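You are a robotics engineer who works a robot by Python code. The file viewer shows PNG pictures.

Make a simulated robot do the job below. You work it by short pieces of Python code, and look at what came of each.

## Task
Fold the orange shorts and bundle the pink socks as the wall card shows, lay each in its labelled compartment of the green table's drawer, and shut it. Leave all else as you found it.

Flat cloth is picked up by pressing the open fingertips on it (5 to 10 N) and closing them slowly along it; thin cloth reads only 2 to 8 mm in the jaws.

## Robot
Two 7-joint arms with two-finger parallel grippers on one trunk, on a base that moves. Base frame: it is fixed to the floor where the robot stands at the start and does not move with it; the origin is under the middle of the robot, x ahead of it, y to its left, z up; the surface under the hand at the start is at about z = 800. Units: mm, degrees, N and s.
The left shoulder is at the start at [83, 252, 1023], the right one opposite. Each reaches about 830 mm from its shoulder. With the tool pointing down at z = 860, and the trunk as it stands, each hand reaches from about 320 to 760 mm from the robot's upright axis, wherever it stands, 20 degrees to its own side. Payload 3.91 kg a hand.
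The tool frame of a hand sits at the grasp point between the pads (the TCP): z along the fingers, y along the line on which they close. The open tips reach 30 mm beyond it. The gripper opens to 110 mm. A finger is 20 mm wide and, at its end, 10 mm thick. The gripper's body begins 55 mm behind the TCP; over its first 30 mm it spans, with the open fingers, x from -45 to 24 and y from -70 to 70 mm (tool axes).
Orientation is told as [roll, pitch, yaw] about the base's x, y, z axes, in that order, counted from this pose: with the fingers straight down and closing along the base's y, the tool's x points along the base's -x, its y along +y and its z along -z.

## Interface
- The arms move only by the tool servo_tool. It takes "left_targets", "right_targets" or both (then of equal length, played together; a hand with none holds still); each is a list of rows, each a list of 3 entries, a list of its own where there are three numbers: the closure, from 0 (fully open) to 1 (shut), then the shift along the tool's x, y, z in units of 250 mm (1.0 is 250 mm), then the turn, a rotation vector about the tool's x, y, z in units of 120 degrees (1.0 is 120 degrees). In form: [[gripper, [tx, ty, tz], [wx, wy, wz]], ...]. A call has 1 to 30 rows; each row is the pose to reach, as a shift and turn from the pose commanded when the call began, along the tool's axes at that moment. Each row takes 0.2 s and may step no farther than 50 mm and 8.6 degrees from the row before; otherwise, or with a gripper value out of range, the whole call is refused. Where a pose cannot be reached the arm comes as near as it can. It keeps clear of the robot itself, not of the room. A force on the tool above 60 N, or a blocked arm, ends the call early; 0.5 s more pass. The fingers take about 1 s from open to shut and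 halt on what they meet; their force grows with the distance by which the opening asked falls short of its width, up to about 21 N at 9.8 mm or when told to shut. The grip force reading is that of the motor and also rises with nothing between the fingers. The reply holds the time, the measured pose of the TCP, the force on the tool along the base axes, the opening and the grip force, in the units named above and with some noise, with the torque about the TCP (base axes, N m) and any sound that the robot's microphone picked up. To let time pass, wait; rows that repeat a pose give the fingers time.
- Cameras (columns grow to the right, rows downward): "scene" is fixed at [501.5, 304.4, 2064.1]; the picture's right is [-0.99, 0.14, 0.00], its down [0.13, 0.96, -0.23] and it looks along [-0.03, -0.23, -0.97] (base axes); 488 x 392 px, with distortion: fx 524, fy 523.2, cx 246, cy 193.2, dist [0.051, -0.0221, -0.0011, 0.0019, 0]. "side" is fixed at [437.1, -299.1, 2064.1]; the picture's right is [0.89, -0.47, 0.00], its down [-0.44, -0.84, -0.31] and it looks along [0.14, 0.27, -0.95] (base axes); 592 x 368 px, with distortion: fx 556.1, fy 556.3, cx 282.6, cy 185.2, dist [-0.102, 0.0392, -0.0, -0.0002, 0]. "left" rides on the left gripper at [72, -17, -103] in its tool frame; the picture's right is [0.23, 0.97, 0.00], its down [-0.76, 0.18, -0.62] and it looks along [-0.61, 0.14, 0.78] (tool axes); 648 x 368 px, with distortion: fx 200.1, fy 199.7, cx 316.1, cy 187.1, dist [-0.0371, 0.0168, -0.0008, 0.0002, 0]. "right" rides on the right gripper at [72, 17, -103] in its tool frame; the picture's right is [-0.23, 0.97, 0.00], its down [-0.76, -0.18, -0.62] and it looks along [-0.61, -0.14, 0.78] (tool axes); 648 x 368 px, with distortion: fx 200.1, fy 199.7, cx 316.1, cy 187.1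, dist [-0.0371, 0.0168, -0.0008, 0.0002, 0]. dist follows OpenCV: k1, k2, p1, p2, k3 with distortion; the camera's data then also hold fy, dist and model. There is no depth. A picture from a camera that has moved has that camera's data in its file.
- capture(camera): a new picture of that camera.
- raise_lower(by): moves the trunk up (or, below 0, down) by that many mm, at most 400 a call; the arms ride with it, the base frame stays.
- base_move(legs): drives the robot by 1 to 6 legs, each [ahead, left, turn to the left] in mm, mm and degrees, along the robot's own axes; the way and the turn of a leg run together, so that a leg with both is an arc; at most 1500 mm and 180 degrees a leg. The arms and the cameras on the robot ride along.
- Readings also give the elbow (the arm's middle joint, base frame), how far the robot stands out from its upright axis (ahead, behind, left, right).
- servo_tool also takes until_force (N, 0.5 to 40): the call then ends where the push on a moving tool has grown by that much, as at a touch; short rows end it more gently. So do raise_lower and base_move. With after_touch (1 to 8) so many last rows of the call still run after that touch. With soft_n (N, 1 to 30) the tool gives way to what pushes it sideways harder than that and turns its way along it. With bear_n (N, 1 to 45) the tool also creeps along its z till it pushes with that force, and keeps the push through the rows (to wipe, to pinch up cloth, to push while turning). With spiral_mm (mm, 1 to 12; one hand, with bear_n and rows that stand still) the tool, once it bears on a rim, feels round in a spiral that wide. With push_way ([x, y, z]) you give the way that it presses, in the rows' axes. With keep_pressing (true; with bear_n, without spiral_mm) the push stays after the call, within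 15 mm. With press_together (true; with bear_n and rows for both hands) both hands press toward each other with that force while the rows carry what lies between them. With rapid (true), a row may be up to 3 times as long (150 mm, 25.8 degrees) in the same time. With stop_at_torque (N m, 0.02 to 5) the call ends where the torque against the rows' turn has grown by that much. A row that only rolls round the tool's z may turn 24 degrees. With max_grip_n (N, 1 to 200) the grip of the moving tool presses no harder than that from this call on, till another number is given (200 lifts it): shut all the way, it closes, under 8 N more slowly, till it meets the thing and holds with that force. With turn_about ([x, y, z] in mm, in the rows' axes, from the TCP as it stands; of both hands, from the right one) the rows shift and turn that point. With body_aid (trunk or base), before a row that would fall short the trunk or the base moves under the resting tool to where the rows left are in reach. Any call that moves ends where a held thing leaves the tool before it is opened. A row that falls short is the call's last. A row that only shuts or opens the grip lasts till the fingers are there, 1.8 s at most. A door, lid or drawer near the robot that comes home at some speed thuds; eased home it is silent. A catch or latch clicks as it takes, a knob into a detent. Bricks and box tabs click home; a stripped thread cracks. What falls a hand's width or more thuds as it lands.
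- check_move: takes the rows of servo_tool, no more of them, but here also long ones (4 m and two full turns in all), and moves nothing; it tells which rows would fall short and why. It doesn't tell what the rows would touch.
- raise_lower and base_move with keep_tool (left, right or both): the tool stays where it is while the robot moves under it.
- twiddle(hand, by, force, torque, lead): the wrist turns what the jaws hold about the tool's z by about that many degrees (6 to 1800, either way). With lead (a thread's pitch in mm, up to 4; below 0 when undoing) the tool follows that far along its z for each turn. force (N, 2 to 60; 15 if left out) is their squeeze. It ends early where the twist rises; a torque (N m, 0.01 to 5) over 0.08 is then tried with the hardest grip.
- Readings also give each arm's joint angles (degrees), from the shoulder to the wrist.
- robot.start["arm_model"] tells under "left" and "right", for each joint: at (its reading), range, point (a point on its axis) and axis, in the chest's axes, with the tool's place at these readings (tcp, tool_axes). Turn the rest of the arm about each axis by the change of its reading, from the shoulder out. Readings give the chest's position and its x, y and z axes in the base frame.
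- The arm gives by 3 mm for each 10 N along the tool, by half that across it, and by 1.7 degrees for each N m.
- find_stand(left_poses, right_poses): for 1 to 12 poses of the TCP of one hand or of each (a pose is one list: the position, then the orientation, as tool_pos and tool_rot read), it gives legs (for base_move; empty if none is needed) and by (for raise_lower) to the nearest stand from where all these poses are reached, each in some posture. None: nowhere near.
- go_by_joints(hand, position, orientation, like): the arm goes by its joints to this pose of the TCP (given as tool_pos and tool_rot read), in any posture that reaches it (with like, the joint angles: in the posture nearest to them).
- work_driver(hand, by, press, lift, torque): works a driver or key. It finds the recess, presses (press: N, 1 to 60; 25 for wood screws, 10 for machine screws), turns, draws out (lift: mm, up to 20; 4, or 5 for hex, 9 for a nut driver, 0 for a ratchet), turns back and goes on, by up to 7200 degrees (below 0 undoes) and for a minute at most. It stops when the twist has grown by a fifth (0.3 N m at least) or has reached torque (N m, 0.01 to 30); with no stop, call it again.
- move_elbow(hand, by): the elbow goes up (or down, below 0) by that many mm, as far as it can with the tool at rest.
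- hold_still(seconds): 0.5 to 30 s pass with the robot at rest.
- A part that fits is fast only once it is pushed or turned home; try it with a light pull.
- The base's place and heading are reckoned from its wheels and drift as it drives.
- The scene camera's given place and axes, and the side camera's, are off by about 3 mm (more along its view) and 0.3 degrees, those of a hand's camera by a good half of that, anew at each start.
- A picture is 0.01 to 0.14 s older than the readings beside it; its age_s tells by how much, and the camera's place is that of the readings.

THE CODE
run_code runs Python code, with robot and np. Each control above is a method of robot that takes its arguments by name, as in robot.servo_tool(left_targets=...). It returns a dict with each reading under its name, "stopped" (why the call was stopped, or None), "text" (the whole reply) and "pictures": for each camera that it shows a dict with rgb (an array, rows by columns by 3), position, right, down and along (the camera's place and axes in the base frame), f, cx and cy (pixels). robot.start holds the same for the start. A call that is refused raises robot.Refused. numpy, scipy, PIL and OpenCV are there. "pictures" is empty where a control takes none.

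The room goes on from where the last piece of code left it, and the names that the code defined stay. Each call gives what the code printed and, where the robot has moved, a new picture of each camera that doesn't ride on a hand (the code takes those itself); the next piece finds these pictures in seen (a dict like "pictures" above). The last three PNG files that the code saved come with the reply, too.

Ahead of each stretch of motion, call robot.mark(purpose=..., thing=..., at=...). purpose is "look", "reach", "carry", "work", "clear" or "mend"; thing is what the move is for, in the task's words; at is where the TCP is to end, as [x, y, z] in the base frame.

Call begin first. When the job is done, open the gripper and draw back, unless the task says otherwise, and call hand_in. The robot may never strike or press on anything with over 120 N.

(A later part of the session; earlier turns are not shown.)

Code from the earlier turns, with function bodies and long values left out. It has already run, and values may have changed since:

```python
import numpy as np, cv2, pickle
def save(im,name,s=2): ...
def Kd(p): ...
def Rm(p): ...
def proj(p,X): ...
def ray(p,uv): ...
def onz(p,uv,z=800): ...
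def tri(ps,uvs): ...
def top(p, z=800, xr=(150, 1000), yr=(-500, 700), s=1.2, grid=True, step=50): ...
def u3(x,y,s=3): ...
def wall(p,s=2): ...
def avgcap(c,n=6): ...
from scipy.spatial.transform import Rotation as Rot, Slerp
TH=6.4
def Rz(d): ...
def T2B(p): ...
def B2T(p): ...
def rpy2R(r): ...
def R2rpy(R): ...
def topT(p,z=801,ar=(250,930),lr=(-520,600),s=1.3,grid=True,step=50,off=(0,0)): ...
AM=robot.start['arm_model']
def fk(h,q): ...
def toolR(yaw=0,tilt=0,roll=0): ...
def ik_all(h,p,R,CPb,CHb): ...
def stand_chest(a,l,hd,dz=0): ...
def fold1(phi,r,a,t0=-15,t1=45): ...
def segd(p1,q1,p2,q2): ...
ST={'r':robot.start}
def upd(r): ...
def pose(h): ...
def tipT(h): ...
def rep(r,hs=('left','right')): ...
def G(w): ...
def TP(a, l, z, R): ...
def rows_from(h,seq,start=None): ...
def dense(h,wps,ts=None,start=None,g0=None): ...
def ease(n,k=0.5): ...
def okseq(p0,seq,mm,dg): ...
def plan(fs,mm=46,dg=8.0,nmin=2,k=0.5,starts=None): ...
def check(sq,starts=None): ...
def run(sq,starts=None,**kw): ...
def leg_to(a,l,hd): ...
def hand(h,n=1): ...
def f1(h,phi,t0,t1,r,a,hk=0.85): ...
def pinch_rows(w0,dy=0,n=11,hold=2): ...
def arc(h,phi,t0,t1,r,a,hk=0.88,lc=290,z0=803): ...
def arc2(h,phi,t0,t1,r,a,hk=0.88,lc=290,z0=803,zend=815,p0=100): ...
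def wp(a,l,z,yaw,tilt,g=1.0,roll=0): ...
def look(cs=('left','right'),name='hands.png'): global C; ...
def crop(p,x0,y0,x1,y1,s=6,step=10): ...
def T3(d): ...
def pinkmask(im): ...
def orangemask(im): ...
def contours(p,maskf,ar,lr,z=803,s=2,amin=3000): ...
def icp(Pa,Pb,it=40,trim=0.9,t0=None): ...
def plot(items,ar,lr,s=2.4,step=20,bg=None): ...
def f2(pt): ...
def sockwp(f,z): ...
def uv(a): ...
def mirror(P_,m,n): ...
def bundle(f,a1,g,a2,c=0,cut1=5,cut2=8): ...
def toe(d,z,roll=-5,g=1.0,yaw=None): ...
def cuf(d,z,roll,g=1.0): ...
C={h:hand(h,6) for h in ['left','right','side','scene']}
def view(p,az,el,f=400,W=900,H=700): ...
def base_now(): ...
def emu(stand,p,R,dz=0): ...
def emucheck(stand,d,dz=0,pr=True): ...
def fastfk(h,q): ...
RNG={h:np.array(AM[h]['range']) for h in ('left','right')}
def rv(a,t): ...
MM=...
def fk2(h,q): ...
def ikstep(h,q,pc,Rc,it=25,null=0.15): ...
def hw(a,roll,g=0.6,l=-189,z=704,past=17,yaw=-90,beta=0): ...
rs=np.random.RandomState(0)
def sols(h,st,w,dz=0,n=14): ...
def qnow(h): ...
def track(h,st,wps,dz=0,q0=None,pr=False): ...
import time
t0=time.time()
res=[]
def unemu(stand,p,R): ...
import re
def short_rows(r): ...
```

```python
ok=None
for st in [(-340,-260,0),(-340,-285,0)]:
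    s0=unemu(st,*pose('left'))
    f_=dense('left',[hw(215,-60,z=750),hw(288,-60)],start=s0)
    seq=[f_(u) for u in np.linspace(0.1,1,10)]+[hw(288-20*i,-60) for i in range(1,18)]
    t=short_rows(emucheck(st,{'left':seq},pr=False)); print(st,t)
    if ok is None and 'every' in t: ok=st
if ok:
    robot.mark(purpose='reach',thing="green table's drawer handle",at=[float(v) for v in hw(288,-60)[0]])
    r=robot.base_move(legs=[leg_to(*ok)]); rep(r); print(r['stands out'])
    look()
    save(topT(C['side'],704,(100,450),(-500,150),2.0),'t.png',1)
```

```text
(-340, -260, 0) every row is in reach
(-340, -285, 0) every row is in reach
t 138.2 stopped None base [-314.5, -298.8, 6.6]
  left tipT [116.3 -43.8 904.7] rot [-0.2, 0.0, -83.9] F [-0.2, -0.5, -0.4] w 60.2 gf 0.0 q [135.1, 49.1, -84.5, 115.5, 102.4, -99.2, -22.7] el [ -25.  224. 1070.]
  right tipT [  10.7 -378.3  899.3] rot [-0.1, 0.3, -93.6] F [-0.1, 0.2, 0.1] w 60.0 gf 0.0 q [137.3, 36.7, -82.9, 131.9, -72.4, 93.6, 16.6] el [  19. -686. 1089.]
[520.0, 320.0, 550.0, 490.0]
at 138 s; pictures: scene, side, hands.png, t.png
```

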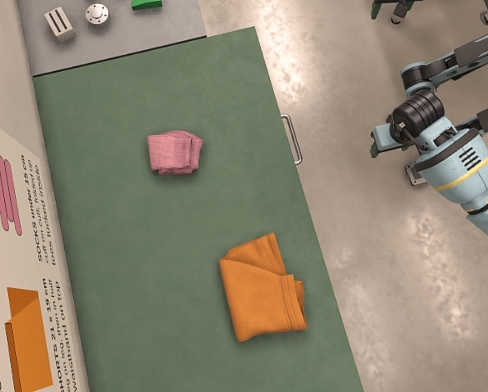

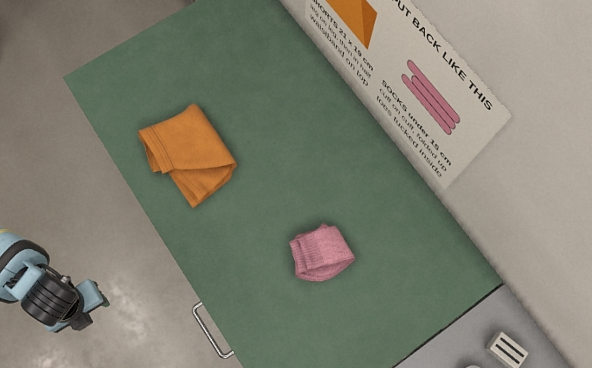

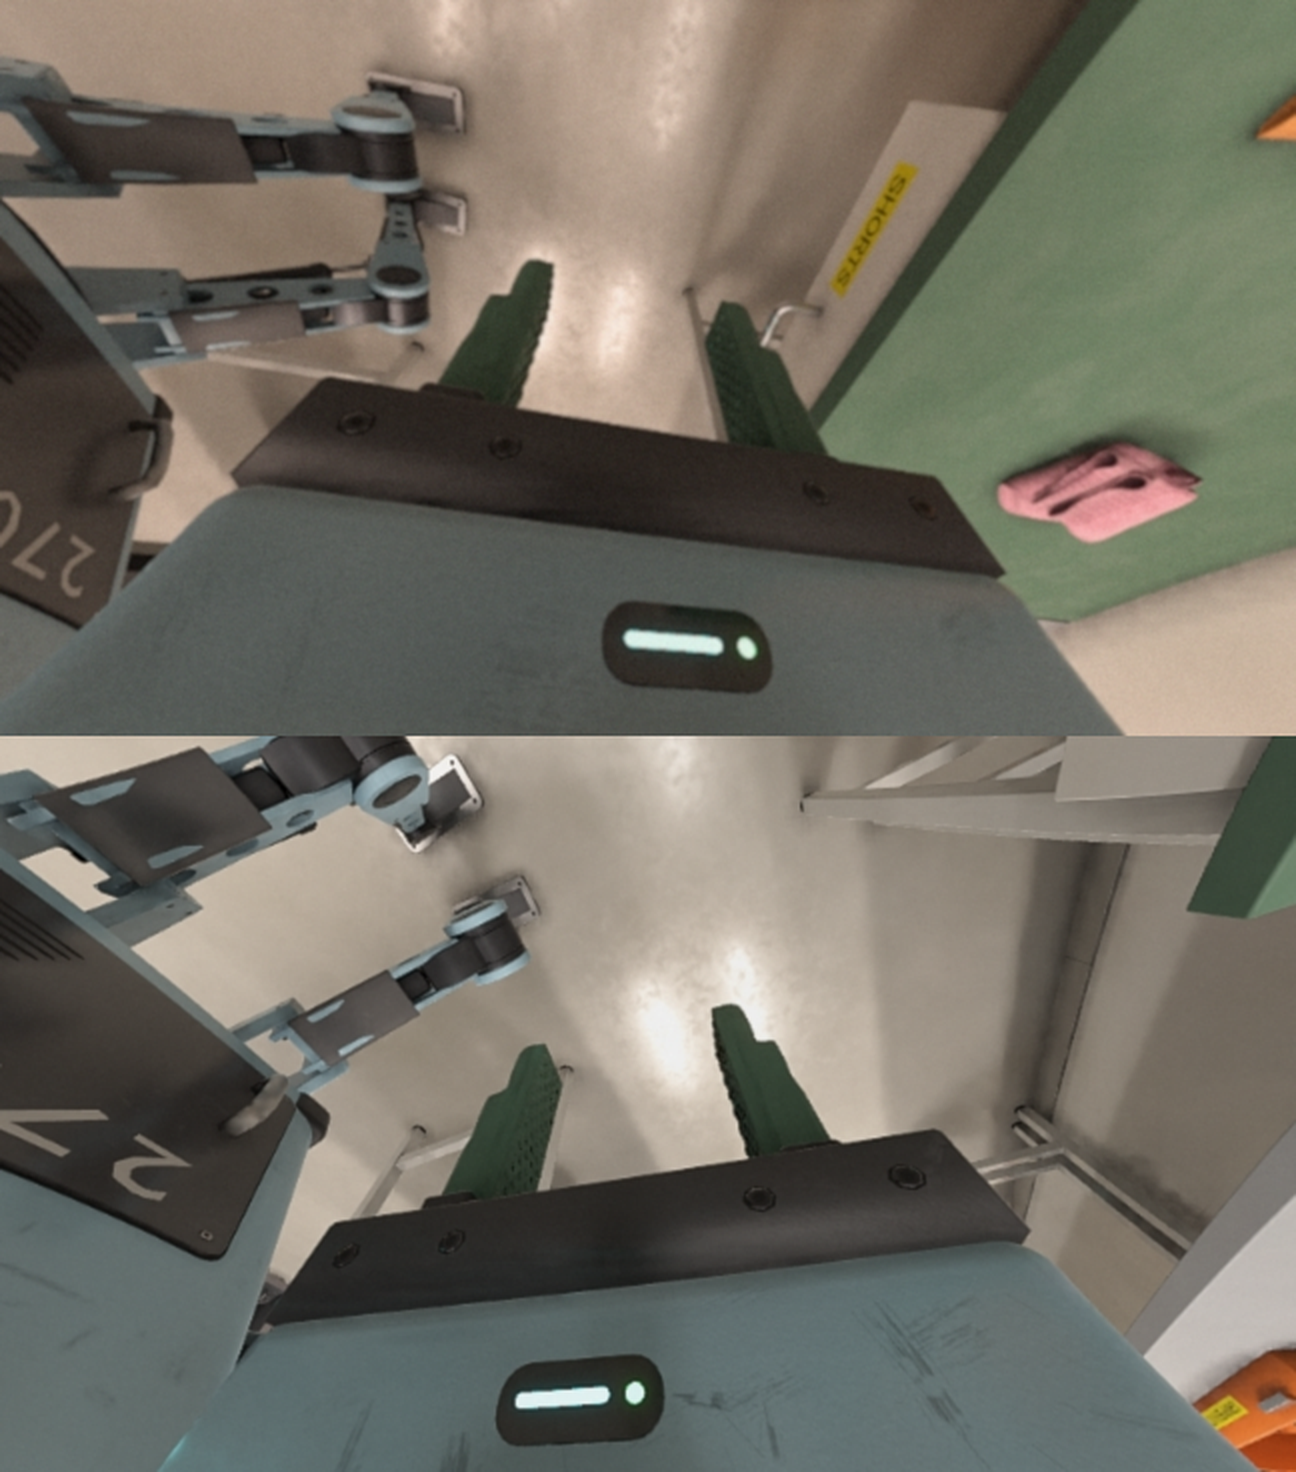

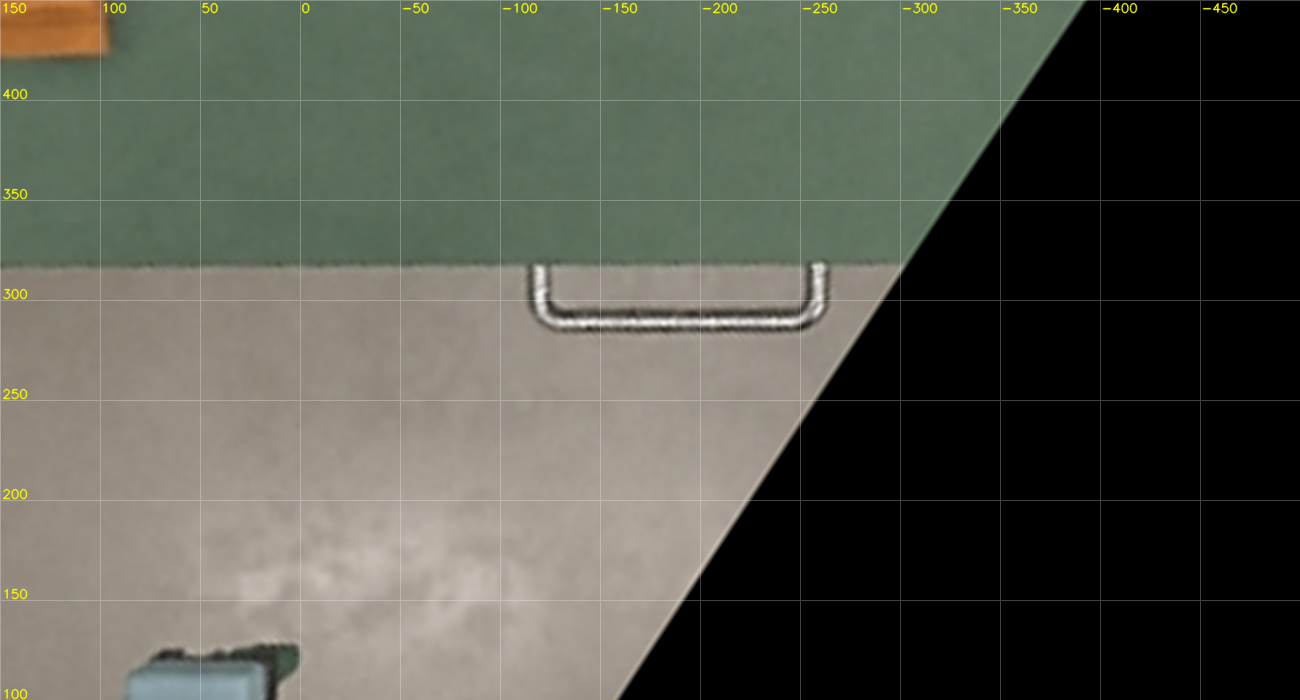

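```python
def planeview(p,a=325,lr=(-480,120),zr=(600,820),s=2.0):
    W=int((lr[1]-lr[0])*s);H=int((zr[1]-zr[0])*s)
    Y,Z=np.meshgrid(lr[1]-np.arange(W)/s,zr[1]-np.arange(H)/s)
    uv_=proj(p,T2B(np.stack([np.full_like(Y,a),Y,Z],-1))).astype(np.float32)
    im=cv2.remap(np.ascontiguousarray(p['rgb']),uv_[...,0],uv_[...,1],cv2.INTER_CUBIC); o=im.copy()
    for z in range(int(np.ceil(zr[0]/25)*25),zr[1]+1,25):
        v=int((zr[1]-z)*s); cv2.line(o,(0,v),(W,v),(255,255,255),1); cv2.putText(im,str(z),(2,v-2),0,0.42,(255,255,0),1,cv2.LINE_AA); cv2.putText(o,str(z),(2,v-2),0,0.42,(255,255,0),1,cv2.LINE_AA)
    for y in range(int(np.ceil(lr[0]/50)*50),lr[1]+1,50):
        u=int((lr[1]-y)*s); cv2.line(o,(u,0),(u,H),(255,255,255),1); cv2.putText(im,str(y),(u+1,12),0,0.42,(255,255,0),1,cv2.LINE_AA); cv2.putText(o,str(y),(u+1,12),0,0.42,(255,255,0),1,cv2.LINE_AA)
    return cv2.addWeighted(o,0.25,im,0.75,0)
save(np.vstack([planeview(C['left'],330,(-520,120)),planeview(C['right'],330,(-520,120))]),'front.png',1)
def marks(cam,pts,box,s):
    im=cv2.resize(np.ascontiguousarray(C[cam]['rgb'][box[1]:box[3],box[0]:box[2]]),None,fx=s,fy=s,interpolation=cv2.INTER_CUBIC)
    for X in pts:
        u,v=proj(C[cam],np.array(X)); cv2.circle(im,(int((u-box[0]+.5)*s),int((v-box[1]+.5)*s)),3,(255,0,0),-1)
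    return im
def tippts(h):
    p,R=pose(h); w=ST['r'][h+'_gripper_width']
    return [p+R@np.array([x,sg*y,30]) for sg in (-1,1) for x in (-10,10) for y in (w/2,w/2+10)]
hb=[T2B([288,l,704]) for l in np.arange(-130,-250,-20)]+[T2B([a,-119,704]) for a in (300,315,330)]
save(np.hstack([marks('side',tippts('left'),(60,260,130,330),7),marks('scene',tippts('left'),(355,110,425,180),7),marks('left',hb,(360,130,430,200),7)]),'m.png',1)
save(np.hstack([topT(C['side'],815,(350,700),(-290,340),1.5),topT(C['scene'],815,(350,700),(-290,340),1.5)]),'t.png',1)
```

```text
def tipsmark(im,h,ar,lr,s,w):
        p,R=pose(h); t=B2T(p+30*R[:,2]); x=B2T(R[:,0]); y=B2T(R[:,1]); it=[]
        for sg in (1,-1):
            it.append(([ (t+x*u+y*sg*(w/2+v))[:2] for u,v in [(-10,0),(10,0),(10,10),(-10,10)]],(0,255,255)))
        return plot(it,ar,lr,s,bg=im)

at 138 s; pictures: front.png, m.png, t.png
```

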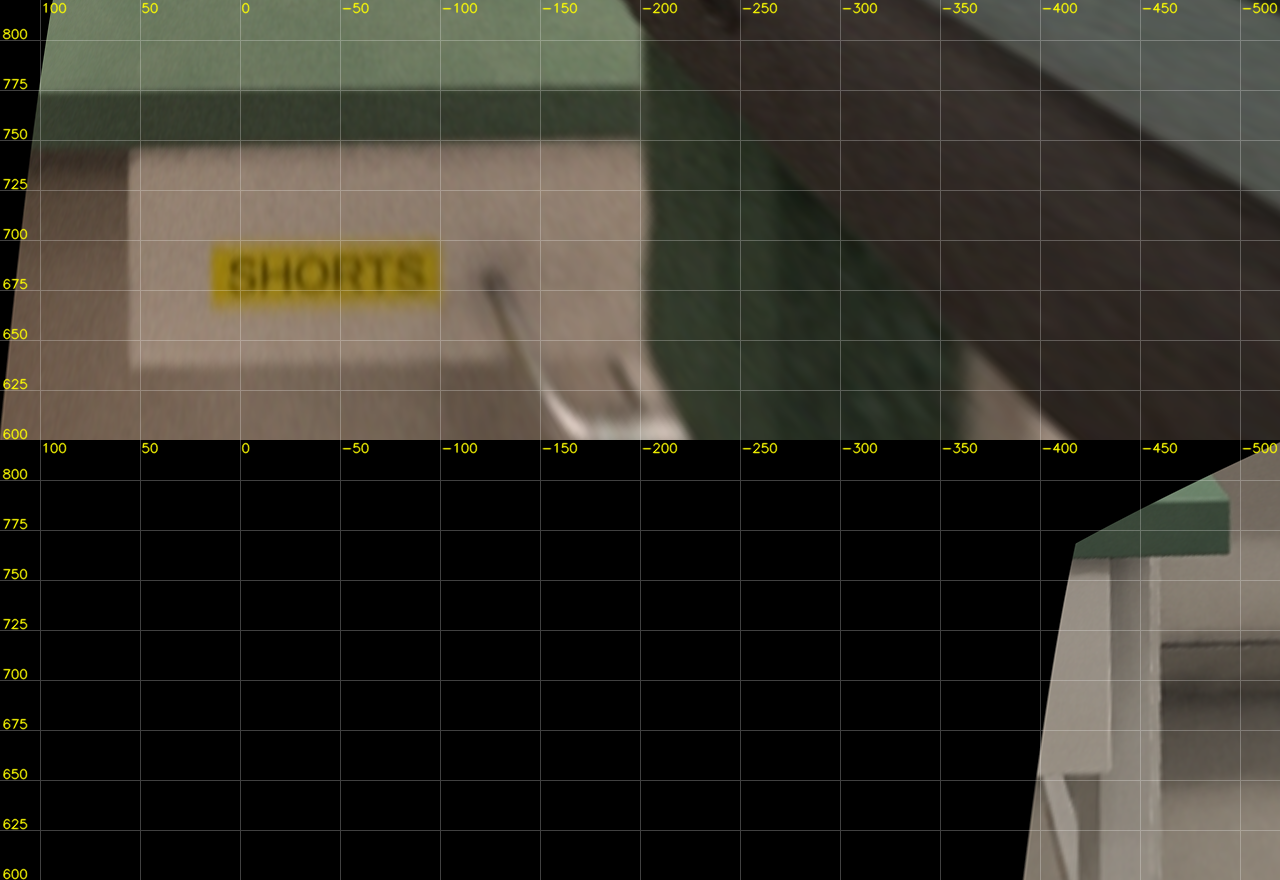

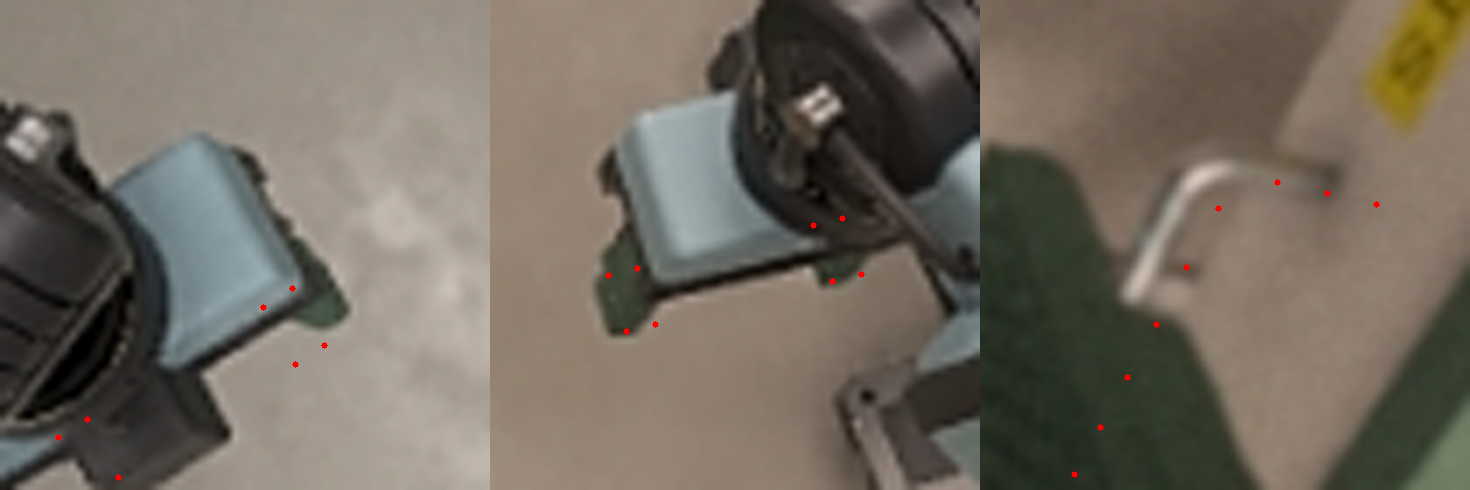

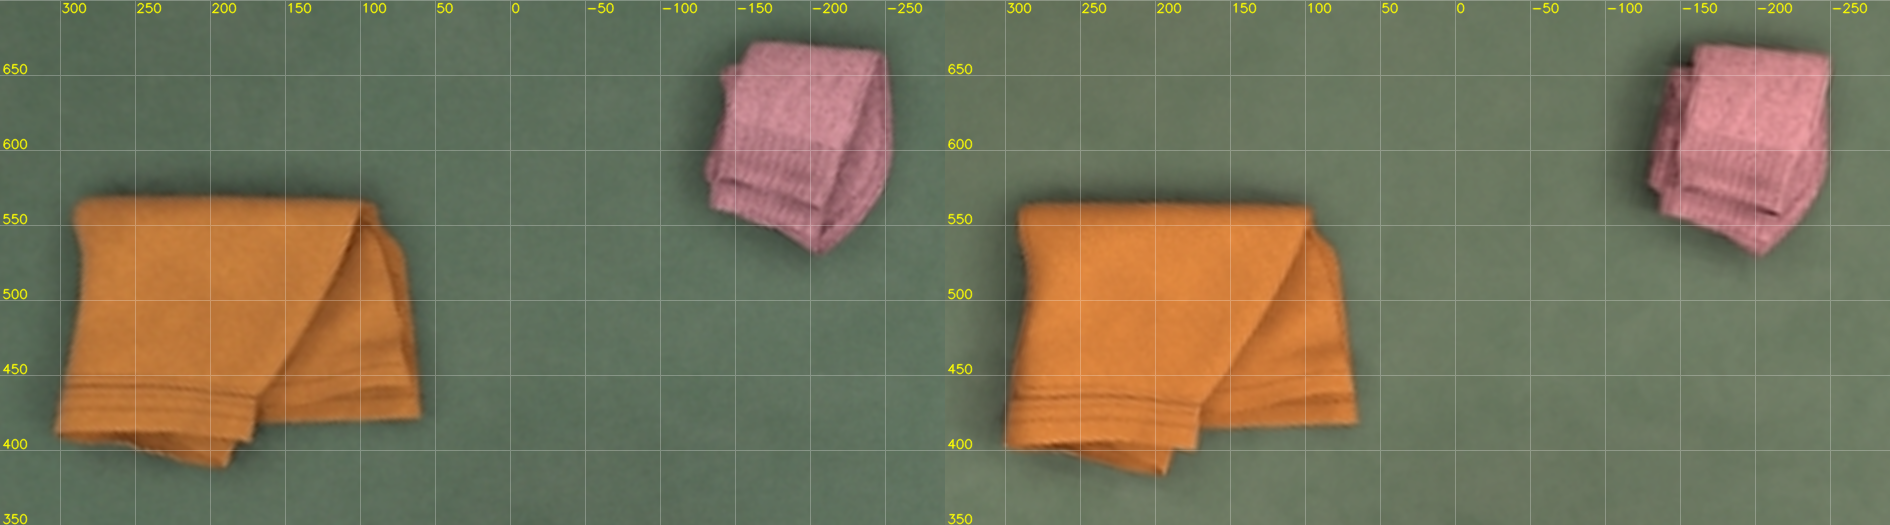

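```python
C0=dict(C)
w1=hw(281,-60,G(44),l=-192,past=-42)
f_=dense('left',[w1]); sq=plan({'left':f_})
r=check(sq)
if 'short' not in r['text']:
    robot.mark(purpose='reach',thing="green table's drawer handle",at=[float(v) for v in hw(281,-60,l=-192)[0]])
    run(sq); look()
    hb=[T2B([281,l,704]) for l in np.arange(-132,-255,-20)]+[T2B([a,l,704]) for a in (295,310) for l in (-122,-261)]
    save(marks('left',hb,(160,0,480,260),4),'m.png',1)
```

```text
check 10 rows: every row is in reach
t 140.6 stopped None base [-314.9, -298.8, 6.6]
  left tipT [ 244.9 -192.4  724.5] rot [60.2, -0.3, -83.8] F [0.2, 0.2, -0.3] w 44.8 gf 0.1 q [109.7, 23.8, -108.4, 111.6, 7.0, -84.1, 16.3] el [ 42. 101. 933.]
   ["left joints allow a turn about the tool's z of: [230.0, -240.0]"]
at 141 s; pictures: scene, side, hands.png, m.png
```

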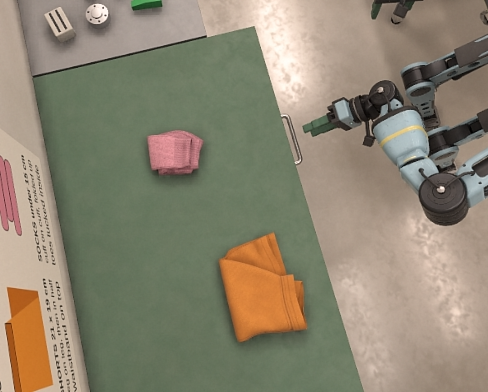

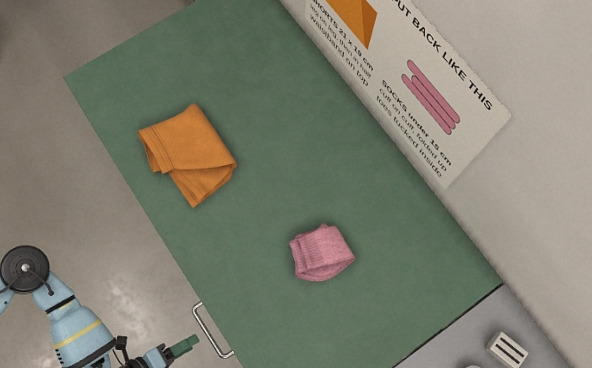

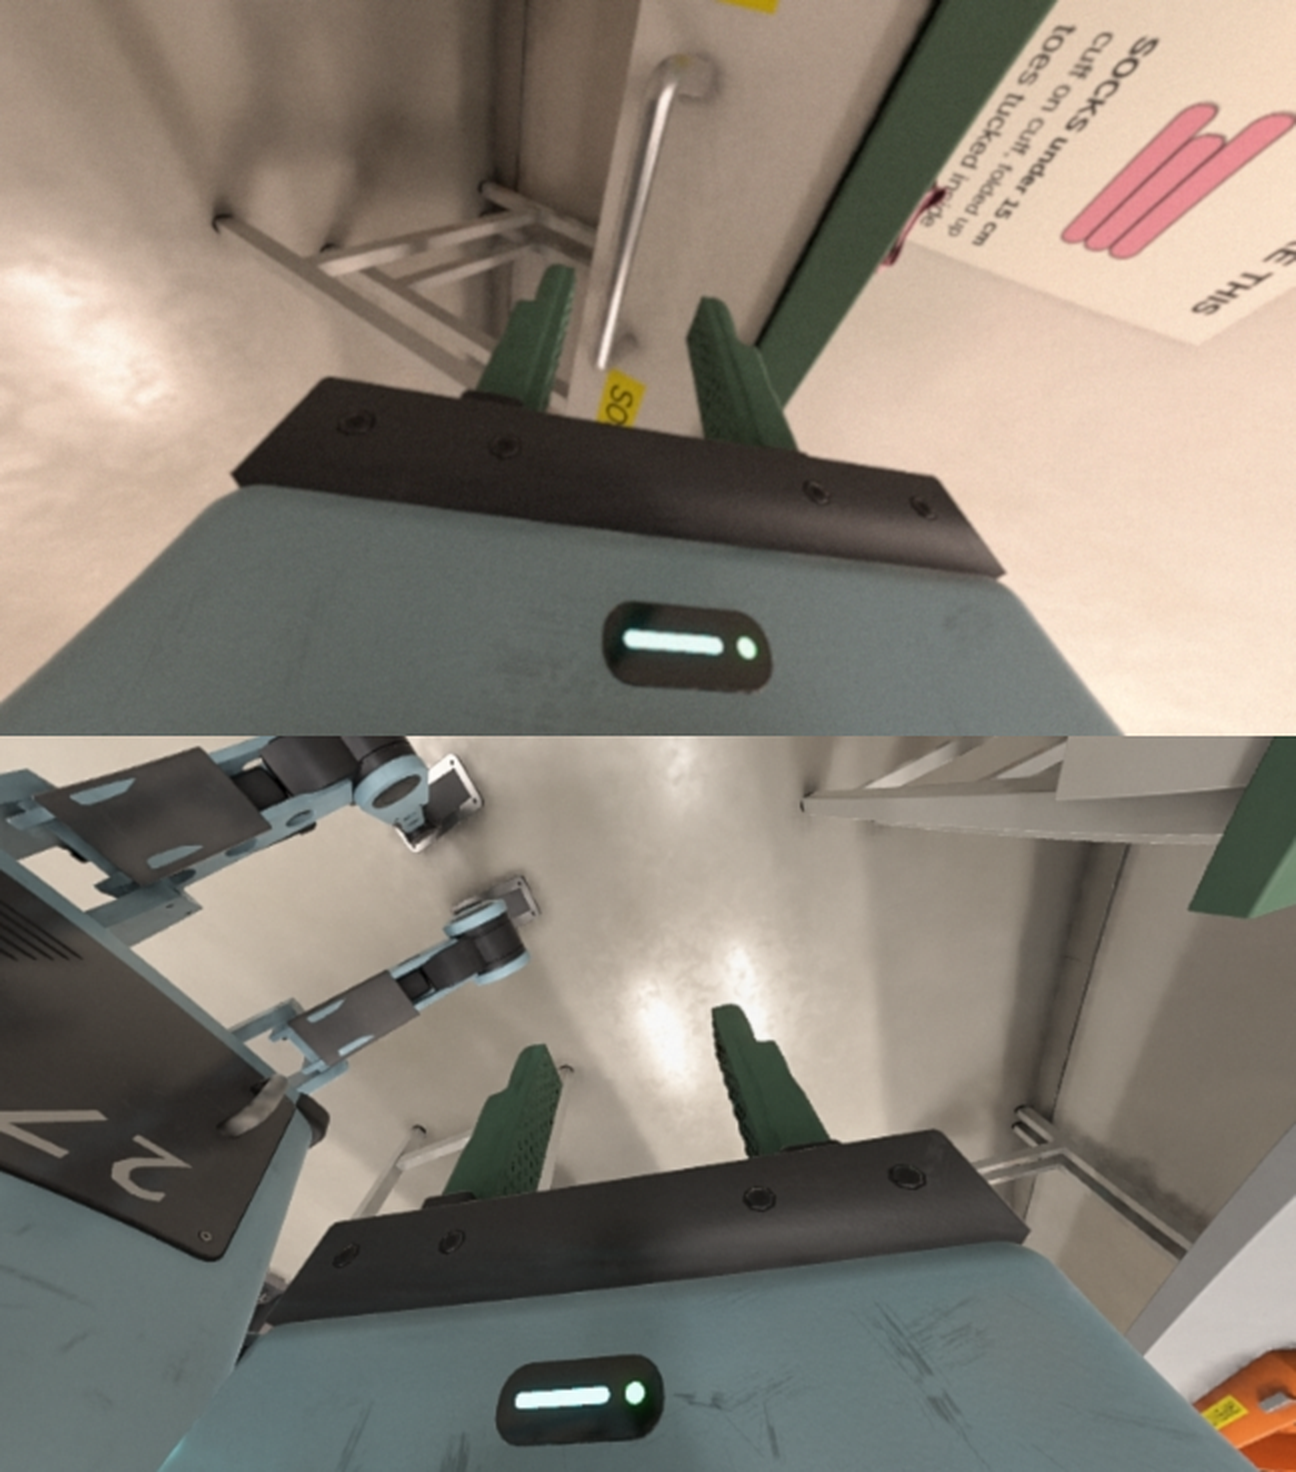

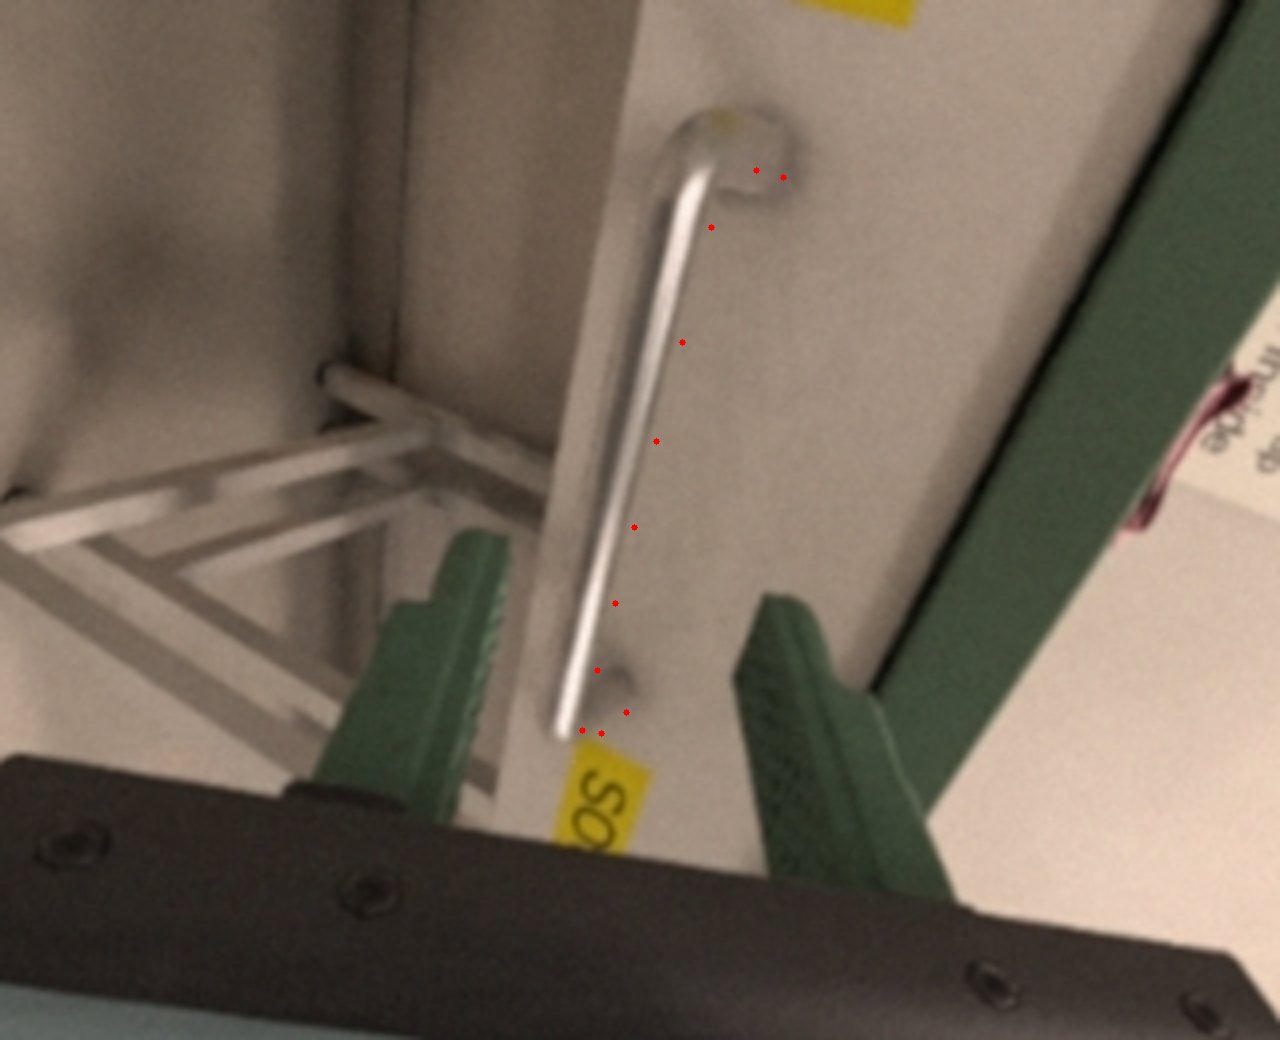

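```python
def pl(p,a,b):
    n=np.cross(ray(p,*a),ray(p,*b)) ; n/=np.linalg.norm(n); return n,n@p['position']
try:
    n1,d1=pl(C0['left'],(381.6,171.6),(388.8,157.4)); n2,d2=pl(C['left'],(329.5,57),(301.5,178.3))
    for l in (-140,-190,-240):
        n3=T2B([0,1,0]); print(np.round(B2T(np.linalg.solve(np.array([n1,n2,n3]),[d1,d2,l])),1))
except Exception as e: print(e)
X,e=tri([C0['left'],C['left']],[(410.2,154.9),(350.8,38.3)]); print(B2T(X),e)
save(np.hstack([marks('side',tippts('left'),(160,295,240,365),7),marks('scene',tippts('left'),(270,105,350,175),7)]),'m.png',1)
```

```text
ray() takes 2 positional arguments but 3 were given
[ 321.06726932 -118.78967442  694.12573593] [array([-0. ,  0.3]), array([-0.1, -0.7])]
at 141 s; pictures: m.png
```

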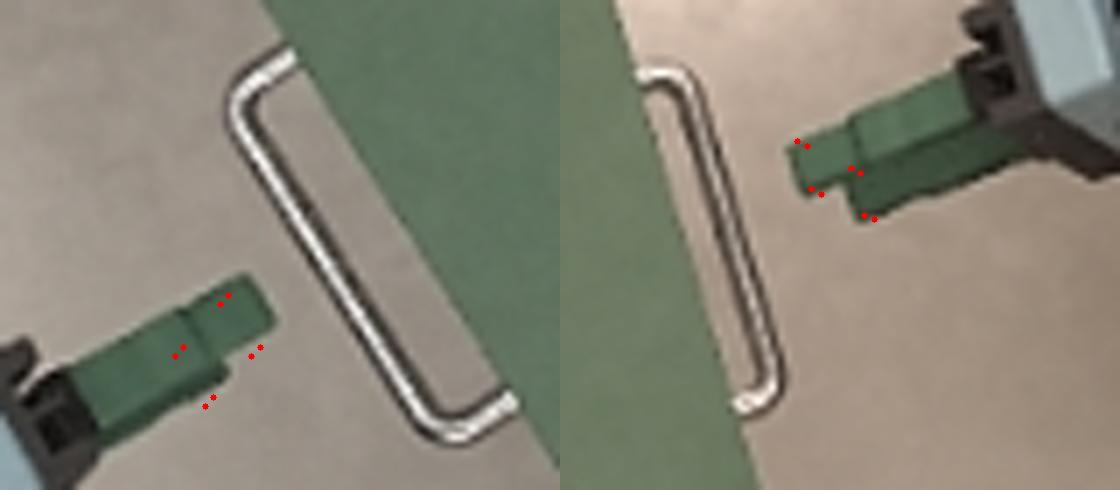

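```python
def pl(p,a,b):
    D=ray(p,[a,b]); n=np.cross(D[0],D[1]); n/=np.linalg.norm(n); return n,n@p['position']
n1,d1=pl(C0['left'],(381.6,171.6),(388.8,157.4)); n2,d2=pl(C['left'],(329.5,57),(301.5,178.3))
for l in (-140,-190,-240):
    n3=T2B([0,1,0]); print(np.round(B2T(np.linalg.solve(np.array([n1,n2,n3]),[d1,d2,l])),1))
for z in (694,698,702):
    print(z,[np.round(B2T(onz(C['left'],uv_,z)),1) for uv_ in [(329.5,57),(301.5,178.3)]])
print(T3({'side':(160+295/7-.5,295+58/7-.5),'scene':(270+(737-560)/7-.5,105+407/7-.5)}))
print(T3({'side':(160+238/7-.5,295+100/7-.5),'scene':(270+(772-560)/7-.5,105+388/7-.5)}))
print(T3({'side':(160+448/7-.5,295+437/7-.5),'scene':(270+(686-560)/7-.5,105+80/7-.5)}))
```

```text
[ 280.3 -140.   698.2]
[ 280.7 -190.   698.4]
[ 281.1 -240.   698.5]
694 [array([[ 289.1, -134.6,  694. ]]), array([[ 290.9, -257.7,  694. ]])]
698 [array([[ 280.7, -133.9,  698. ]]), array([[ 282.4, -250.8,  698. ]])]
702 [array([[ 272.3, -133.1,  702. ]]), array([[ 273.9, -243.9,  702. ]])]
(array([ 310.6, -119.8,  709.3]), [[-2.8, 1.0], [-2.6, 0.1]])
(array([ 291.2, -122.4,  710.7]), [[-1.0, 0.3], [-0.9, 0.1]])
(array([ 289.2, -256.3,  701. ]), [[-1.4, 0.5], [-1.2, 0.1]])
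at 141 s; pictures: none, as the robot has not moved
```

```python
HZ=698.5
w1=hw(281,-60,G(36),l=-191,z=HZ,past=18)
sq=plan({'left':dense('left',[hw(281,-60,G(40),l=-191,z=HZ,past=-10),w1])},mm=30)
sq['left']+= [(w1[0],w1[1],G(16)),(w1[0],w1[1],1.0),(w1[0],w1[1],1.0)]
r=run(sq)
print(r['left_gripper_width'],r['left_grip_force'])
def line_rows(h,dT,steps,g):
    p,R=pose(h); d=R.T@T2B(dT); d/=np.linalg.norm(d)
    return [[g,[float(x) for x in d*s/250],[0,0,0]] for s in steps]
if r['stopped'] is None and 5<r['left_gripper_width']<16:
    robot.mark(purpose='work',thing="green table's drawer",at=[float(v) for v in hw(0,-60,l=-191,z=HZ)[0]])
    r=robot.servo_tool(left_targets=line_rows('left',[-1,0,0],[3,8,16,28,43,60,78,96,114,132,148,160,168],1.0),soft_n=8); rep(r,['left'])
look()
```

```text
t 142.7 stopped None base [-314.9, -298.8, 6.6]
  left tipT [ 296.2 -190.4  689.2] rot [59.9, 0.2, -83.2] F [-0.9, 0.1, -0.2] w 11.8 gf 21.2 q [108.2, 20.8, -109.3, 97.6, 6.8, -74.0, 16.2] el [ 45.  84. 923.]
   ["left joints allow a turn about the tool's z of: [220.0, -240.0]"]
11.8 21.2
t 145.8 stopped None base [-314.9, -298.8, 6.6]
  left tipT [ 128.8 -193.   689.6] rot [59.8, -0.1, -83.3] F [3.6, -9.6, -0.5] w 11.8 gf 21.2 q [98.7, 22.6, -112.4, 124.6, -4.4, -102.0, 20.0] el [ 21.  95. 875.]
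   ["left joints allow a turn about the tool's z of: [240.0, -230.0]"]
at 146 s; pictures: scene, side, hands.png
```

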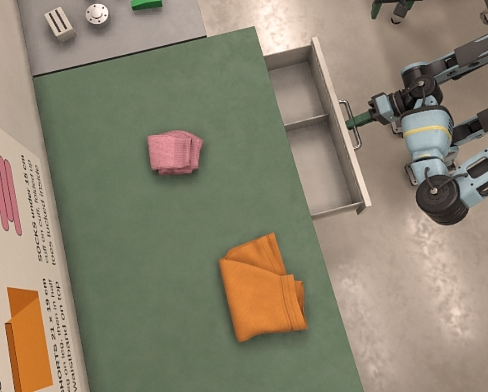

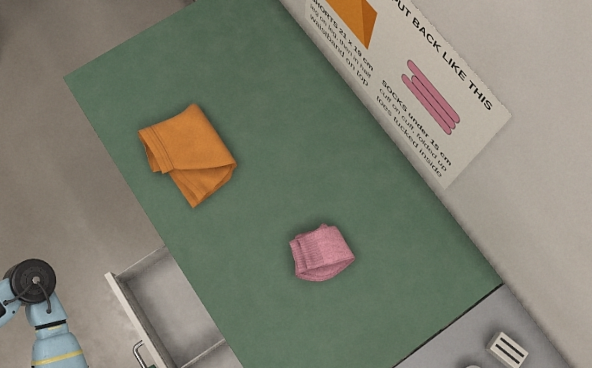

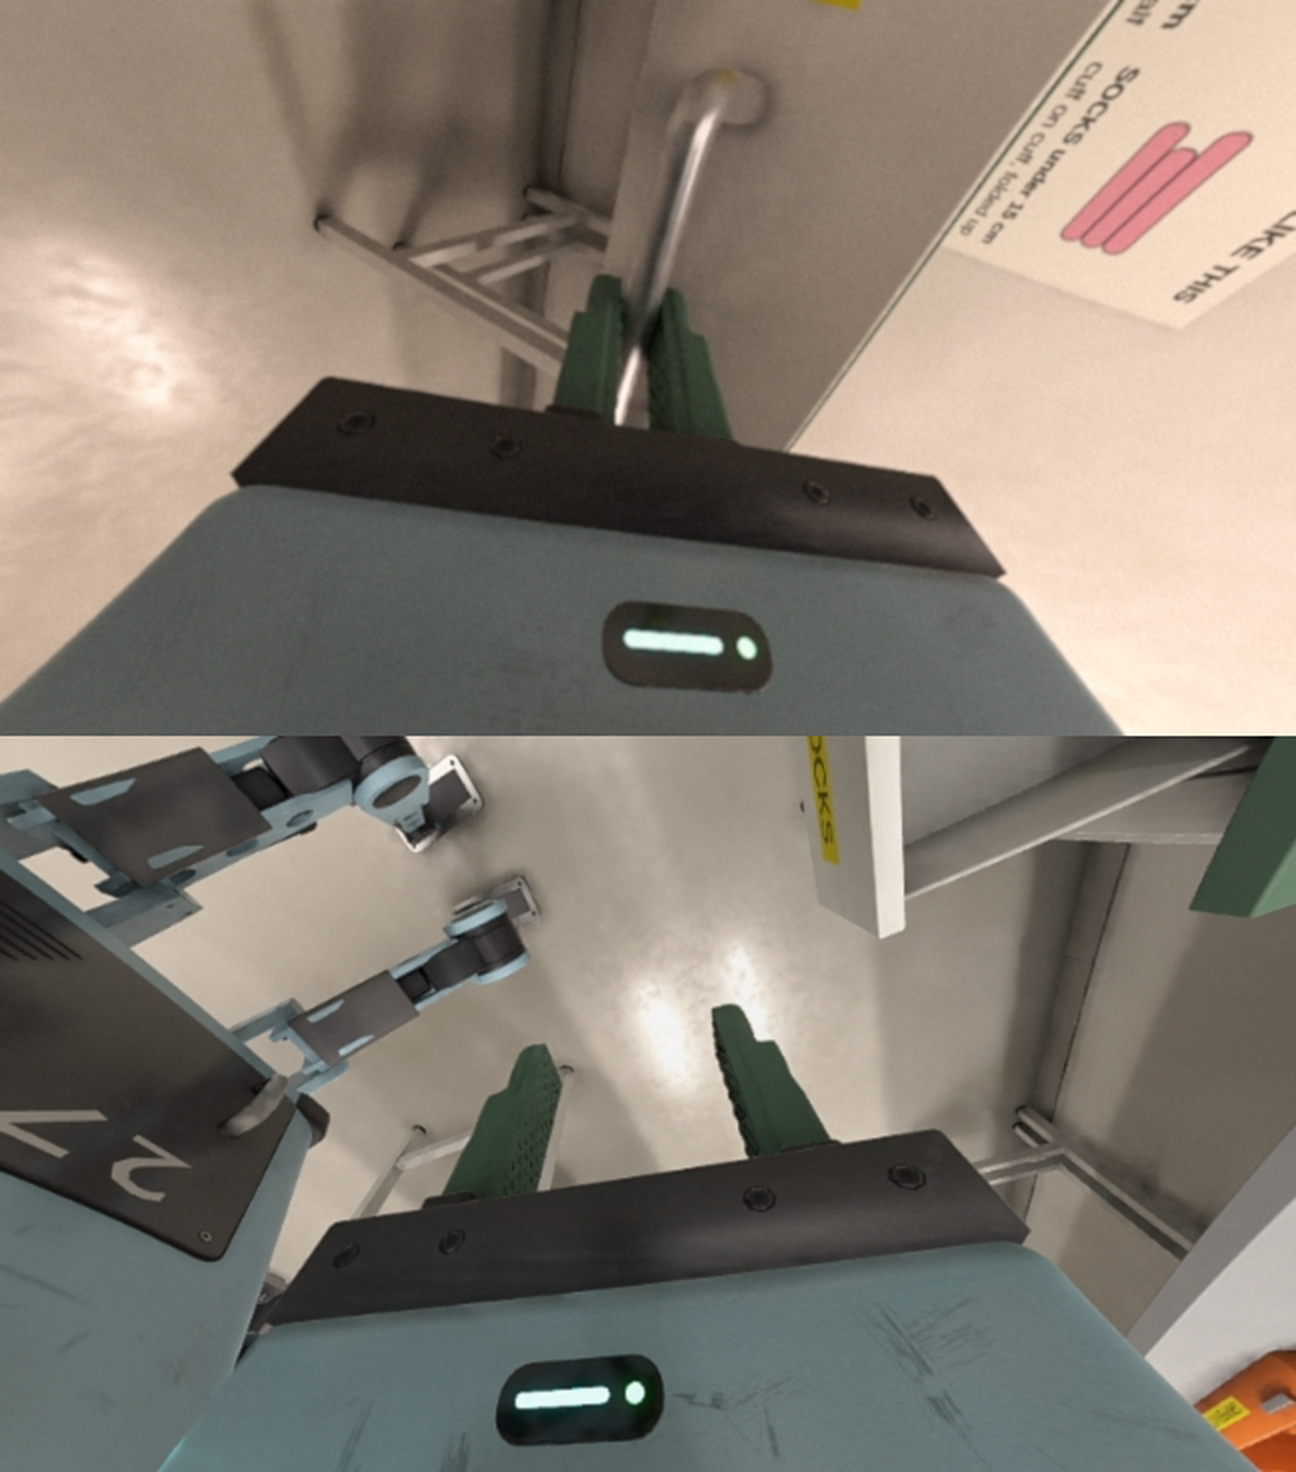

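```python
rows=line_rows('left',[-1,-0.03,0],list(np.arange(8,170,8.)),1.0)
r=robot.check_move(left_targets=rows); print(r['text'][:400])
m=re.search(r'fall short: row (\d+)',r['text'])
if m: rows=rows[:int(m.group(1))-1]
print(len(rows))
r=robot.servo_tool(left_targets=rows,soft_n=5,until_force=10); rep(r,['left'])
look()
save(np.hstack([topT(C['side'],740,(-60,360),(-470,90),1.6),topT(C['scene'],740,(-60,360),(-470,90),1.6)]),'t.png',1)
```

```text
every row is in reach
21
t 153.0 stopped None base [-314.9, -298.8, 6.6]
  left tipT [ -38.2 -195.7  691. ] rot [59.2, 0.4, -82.4] F [2.1, 6.2, 0.2] w 11.8 gf 21.1 q [56.7, 21.3, -101.5, 136.5, -46.0, -116.4, -9.4] el [-146.   86.  724.]
   ["left joints allow a turn about the tool's z of: [160.0, -160.0]"]
at 153 s; pictures: scene, side, hands.png, t.png
```

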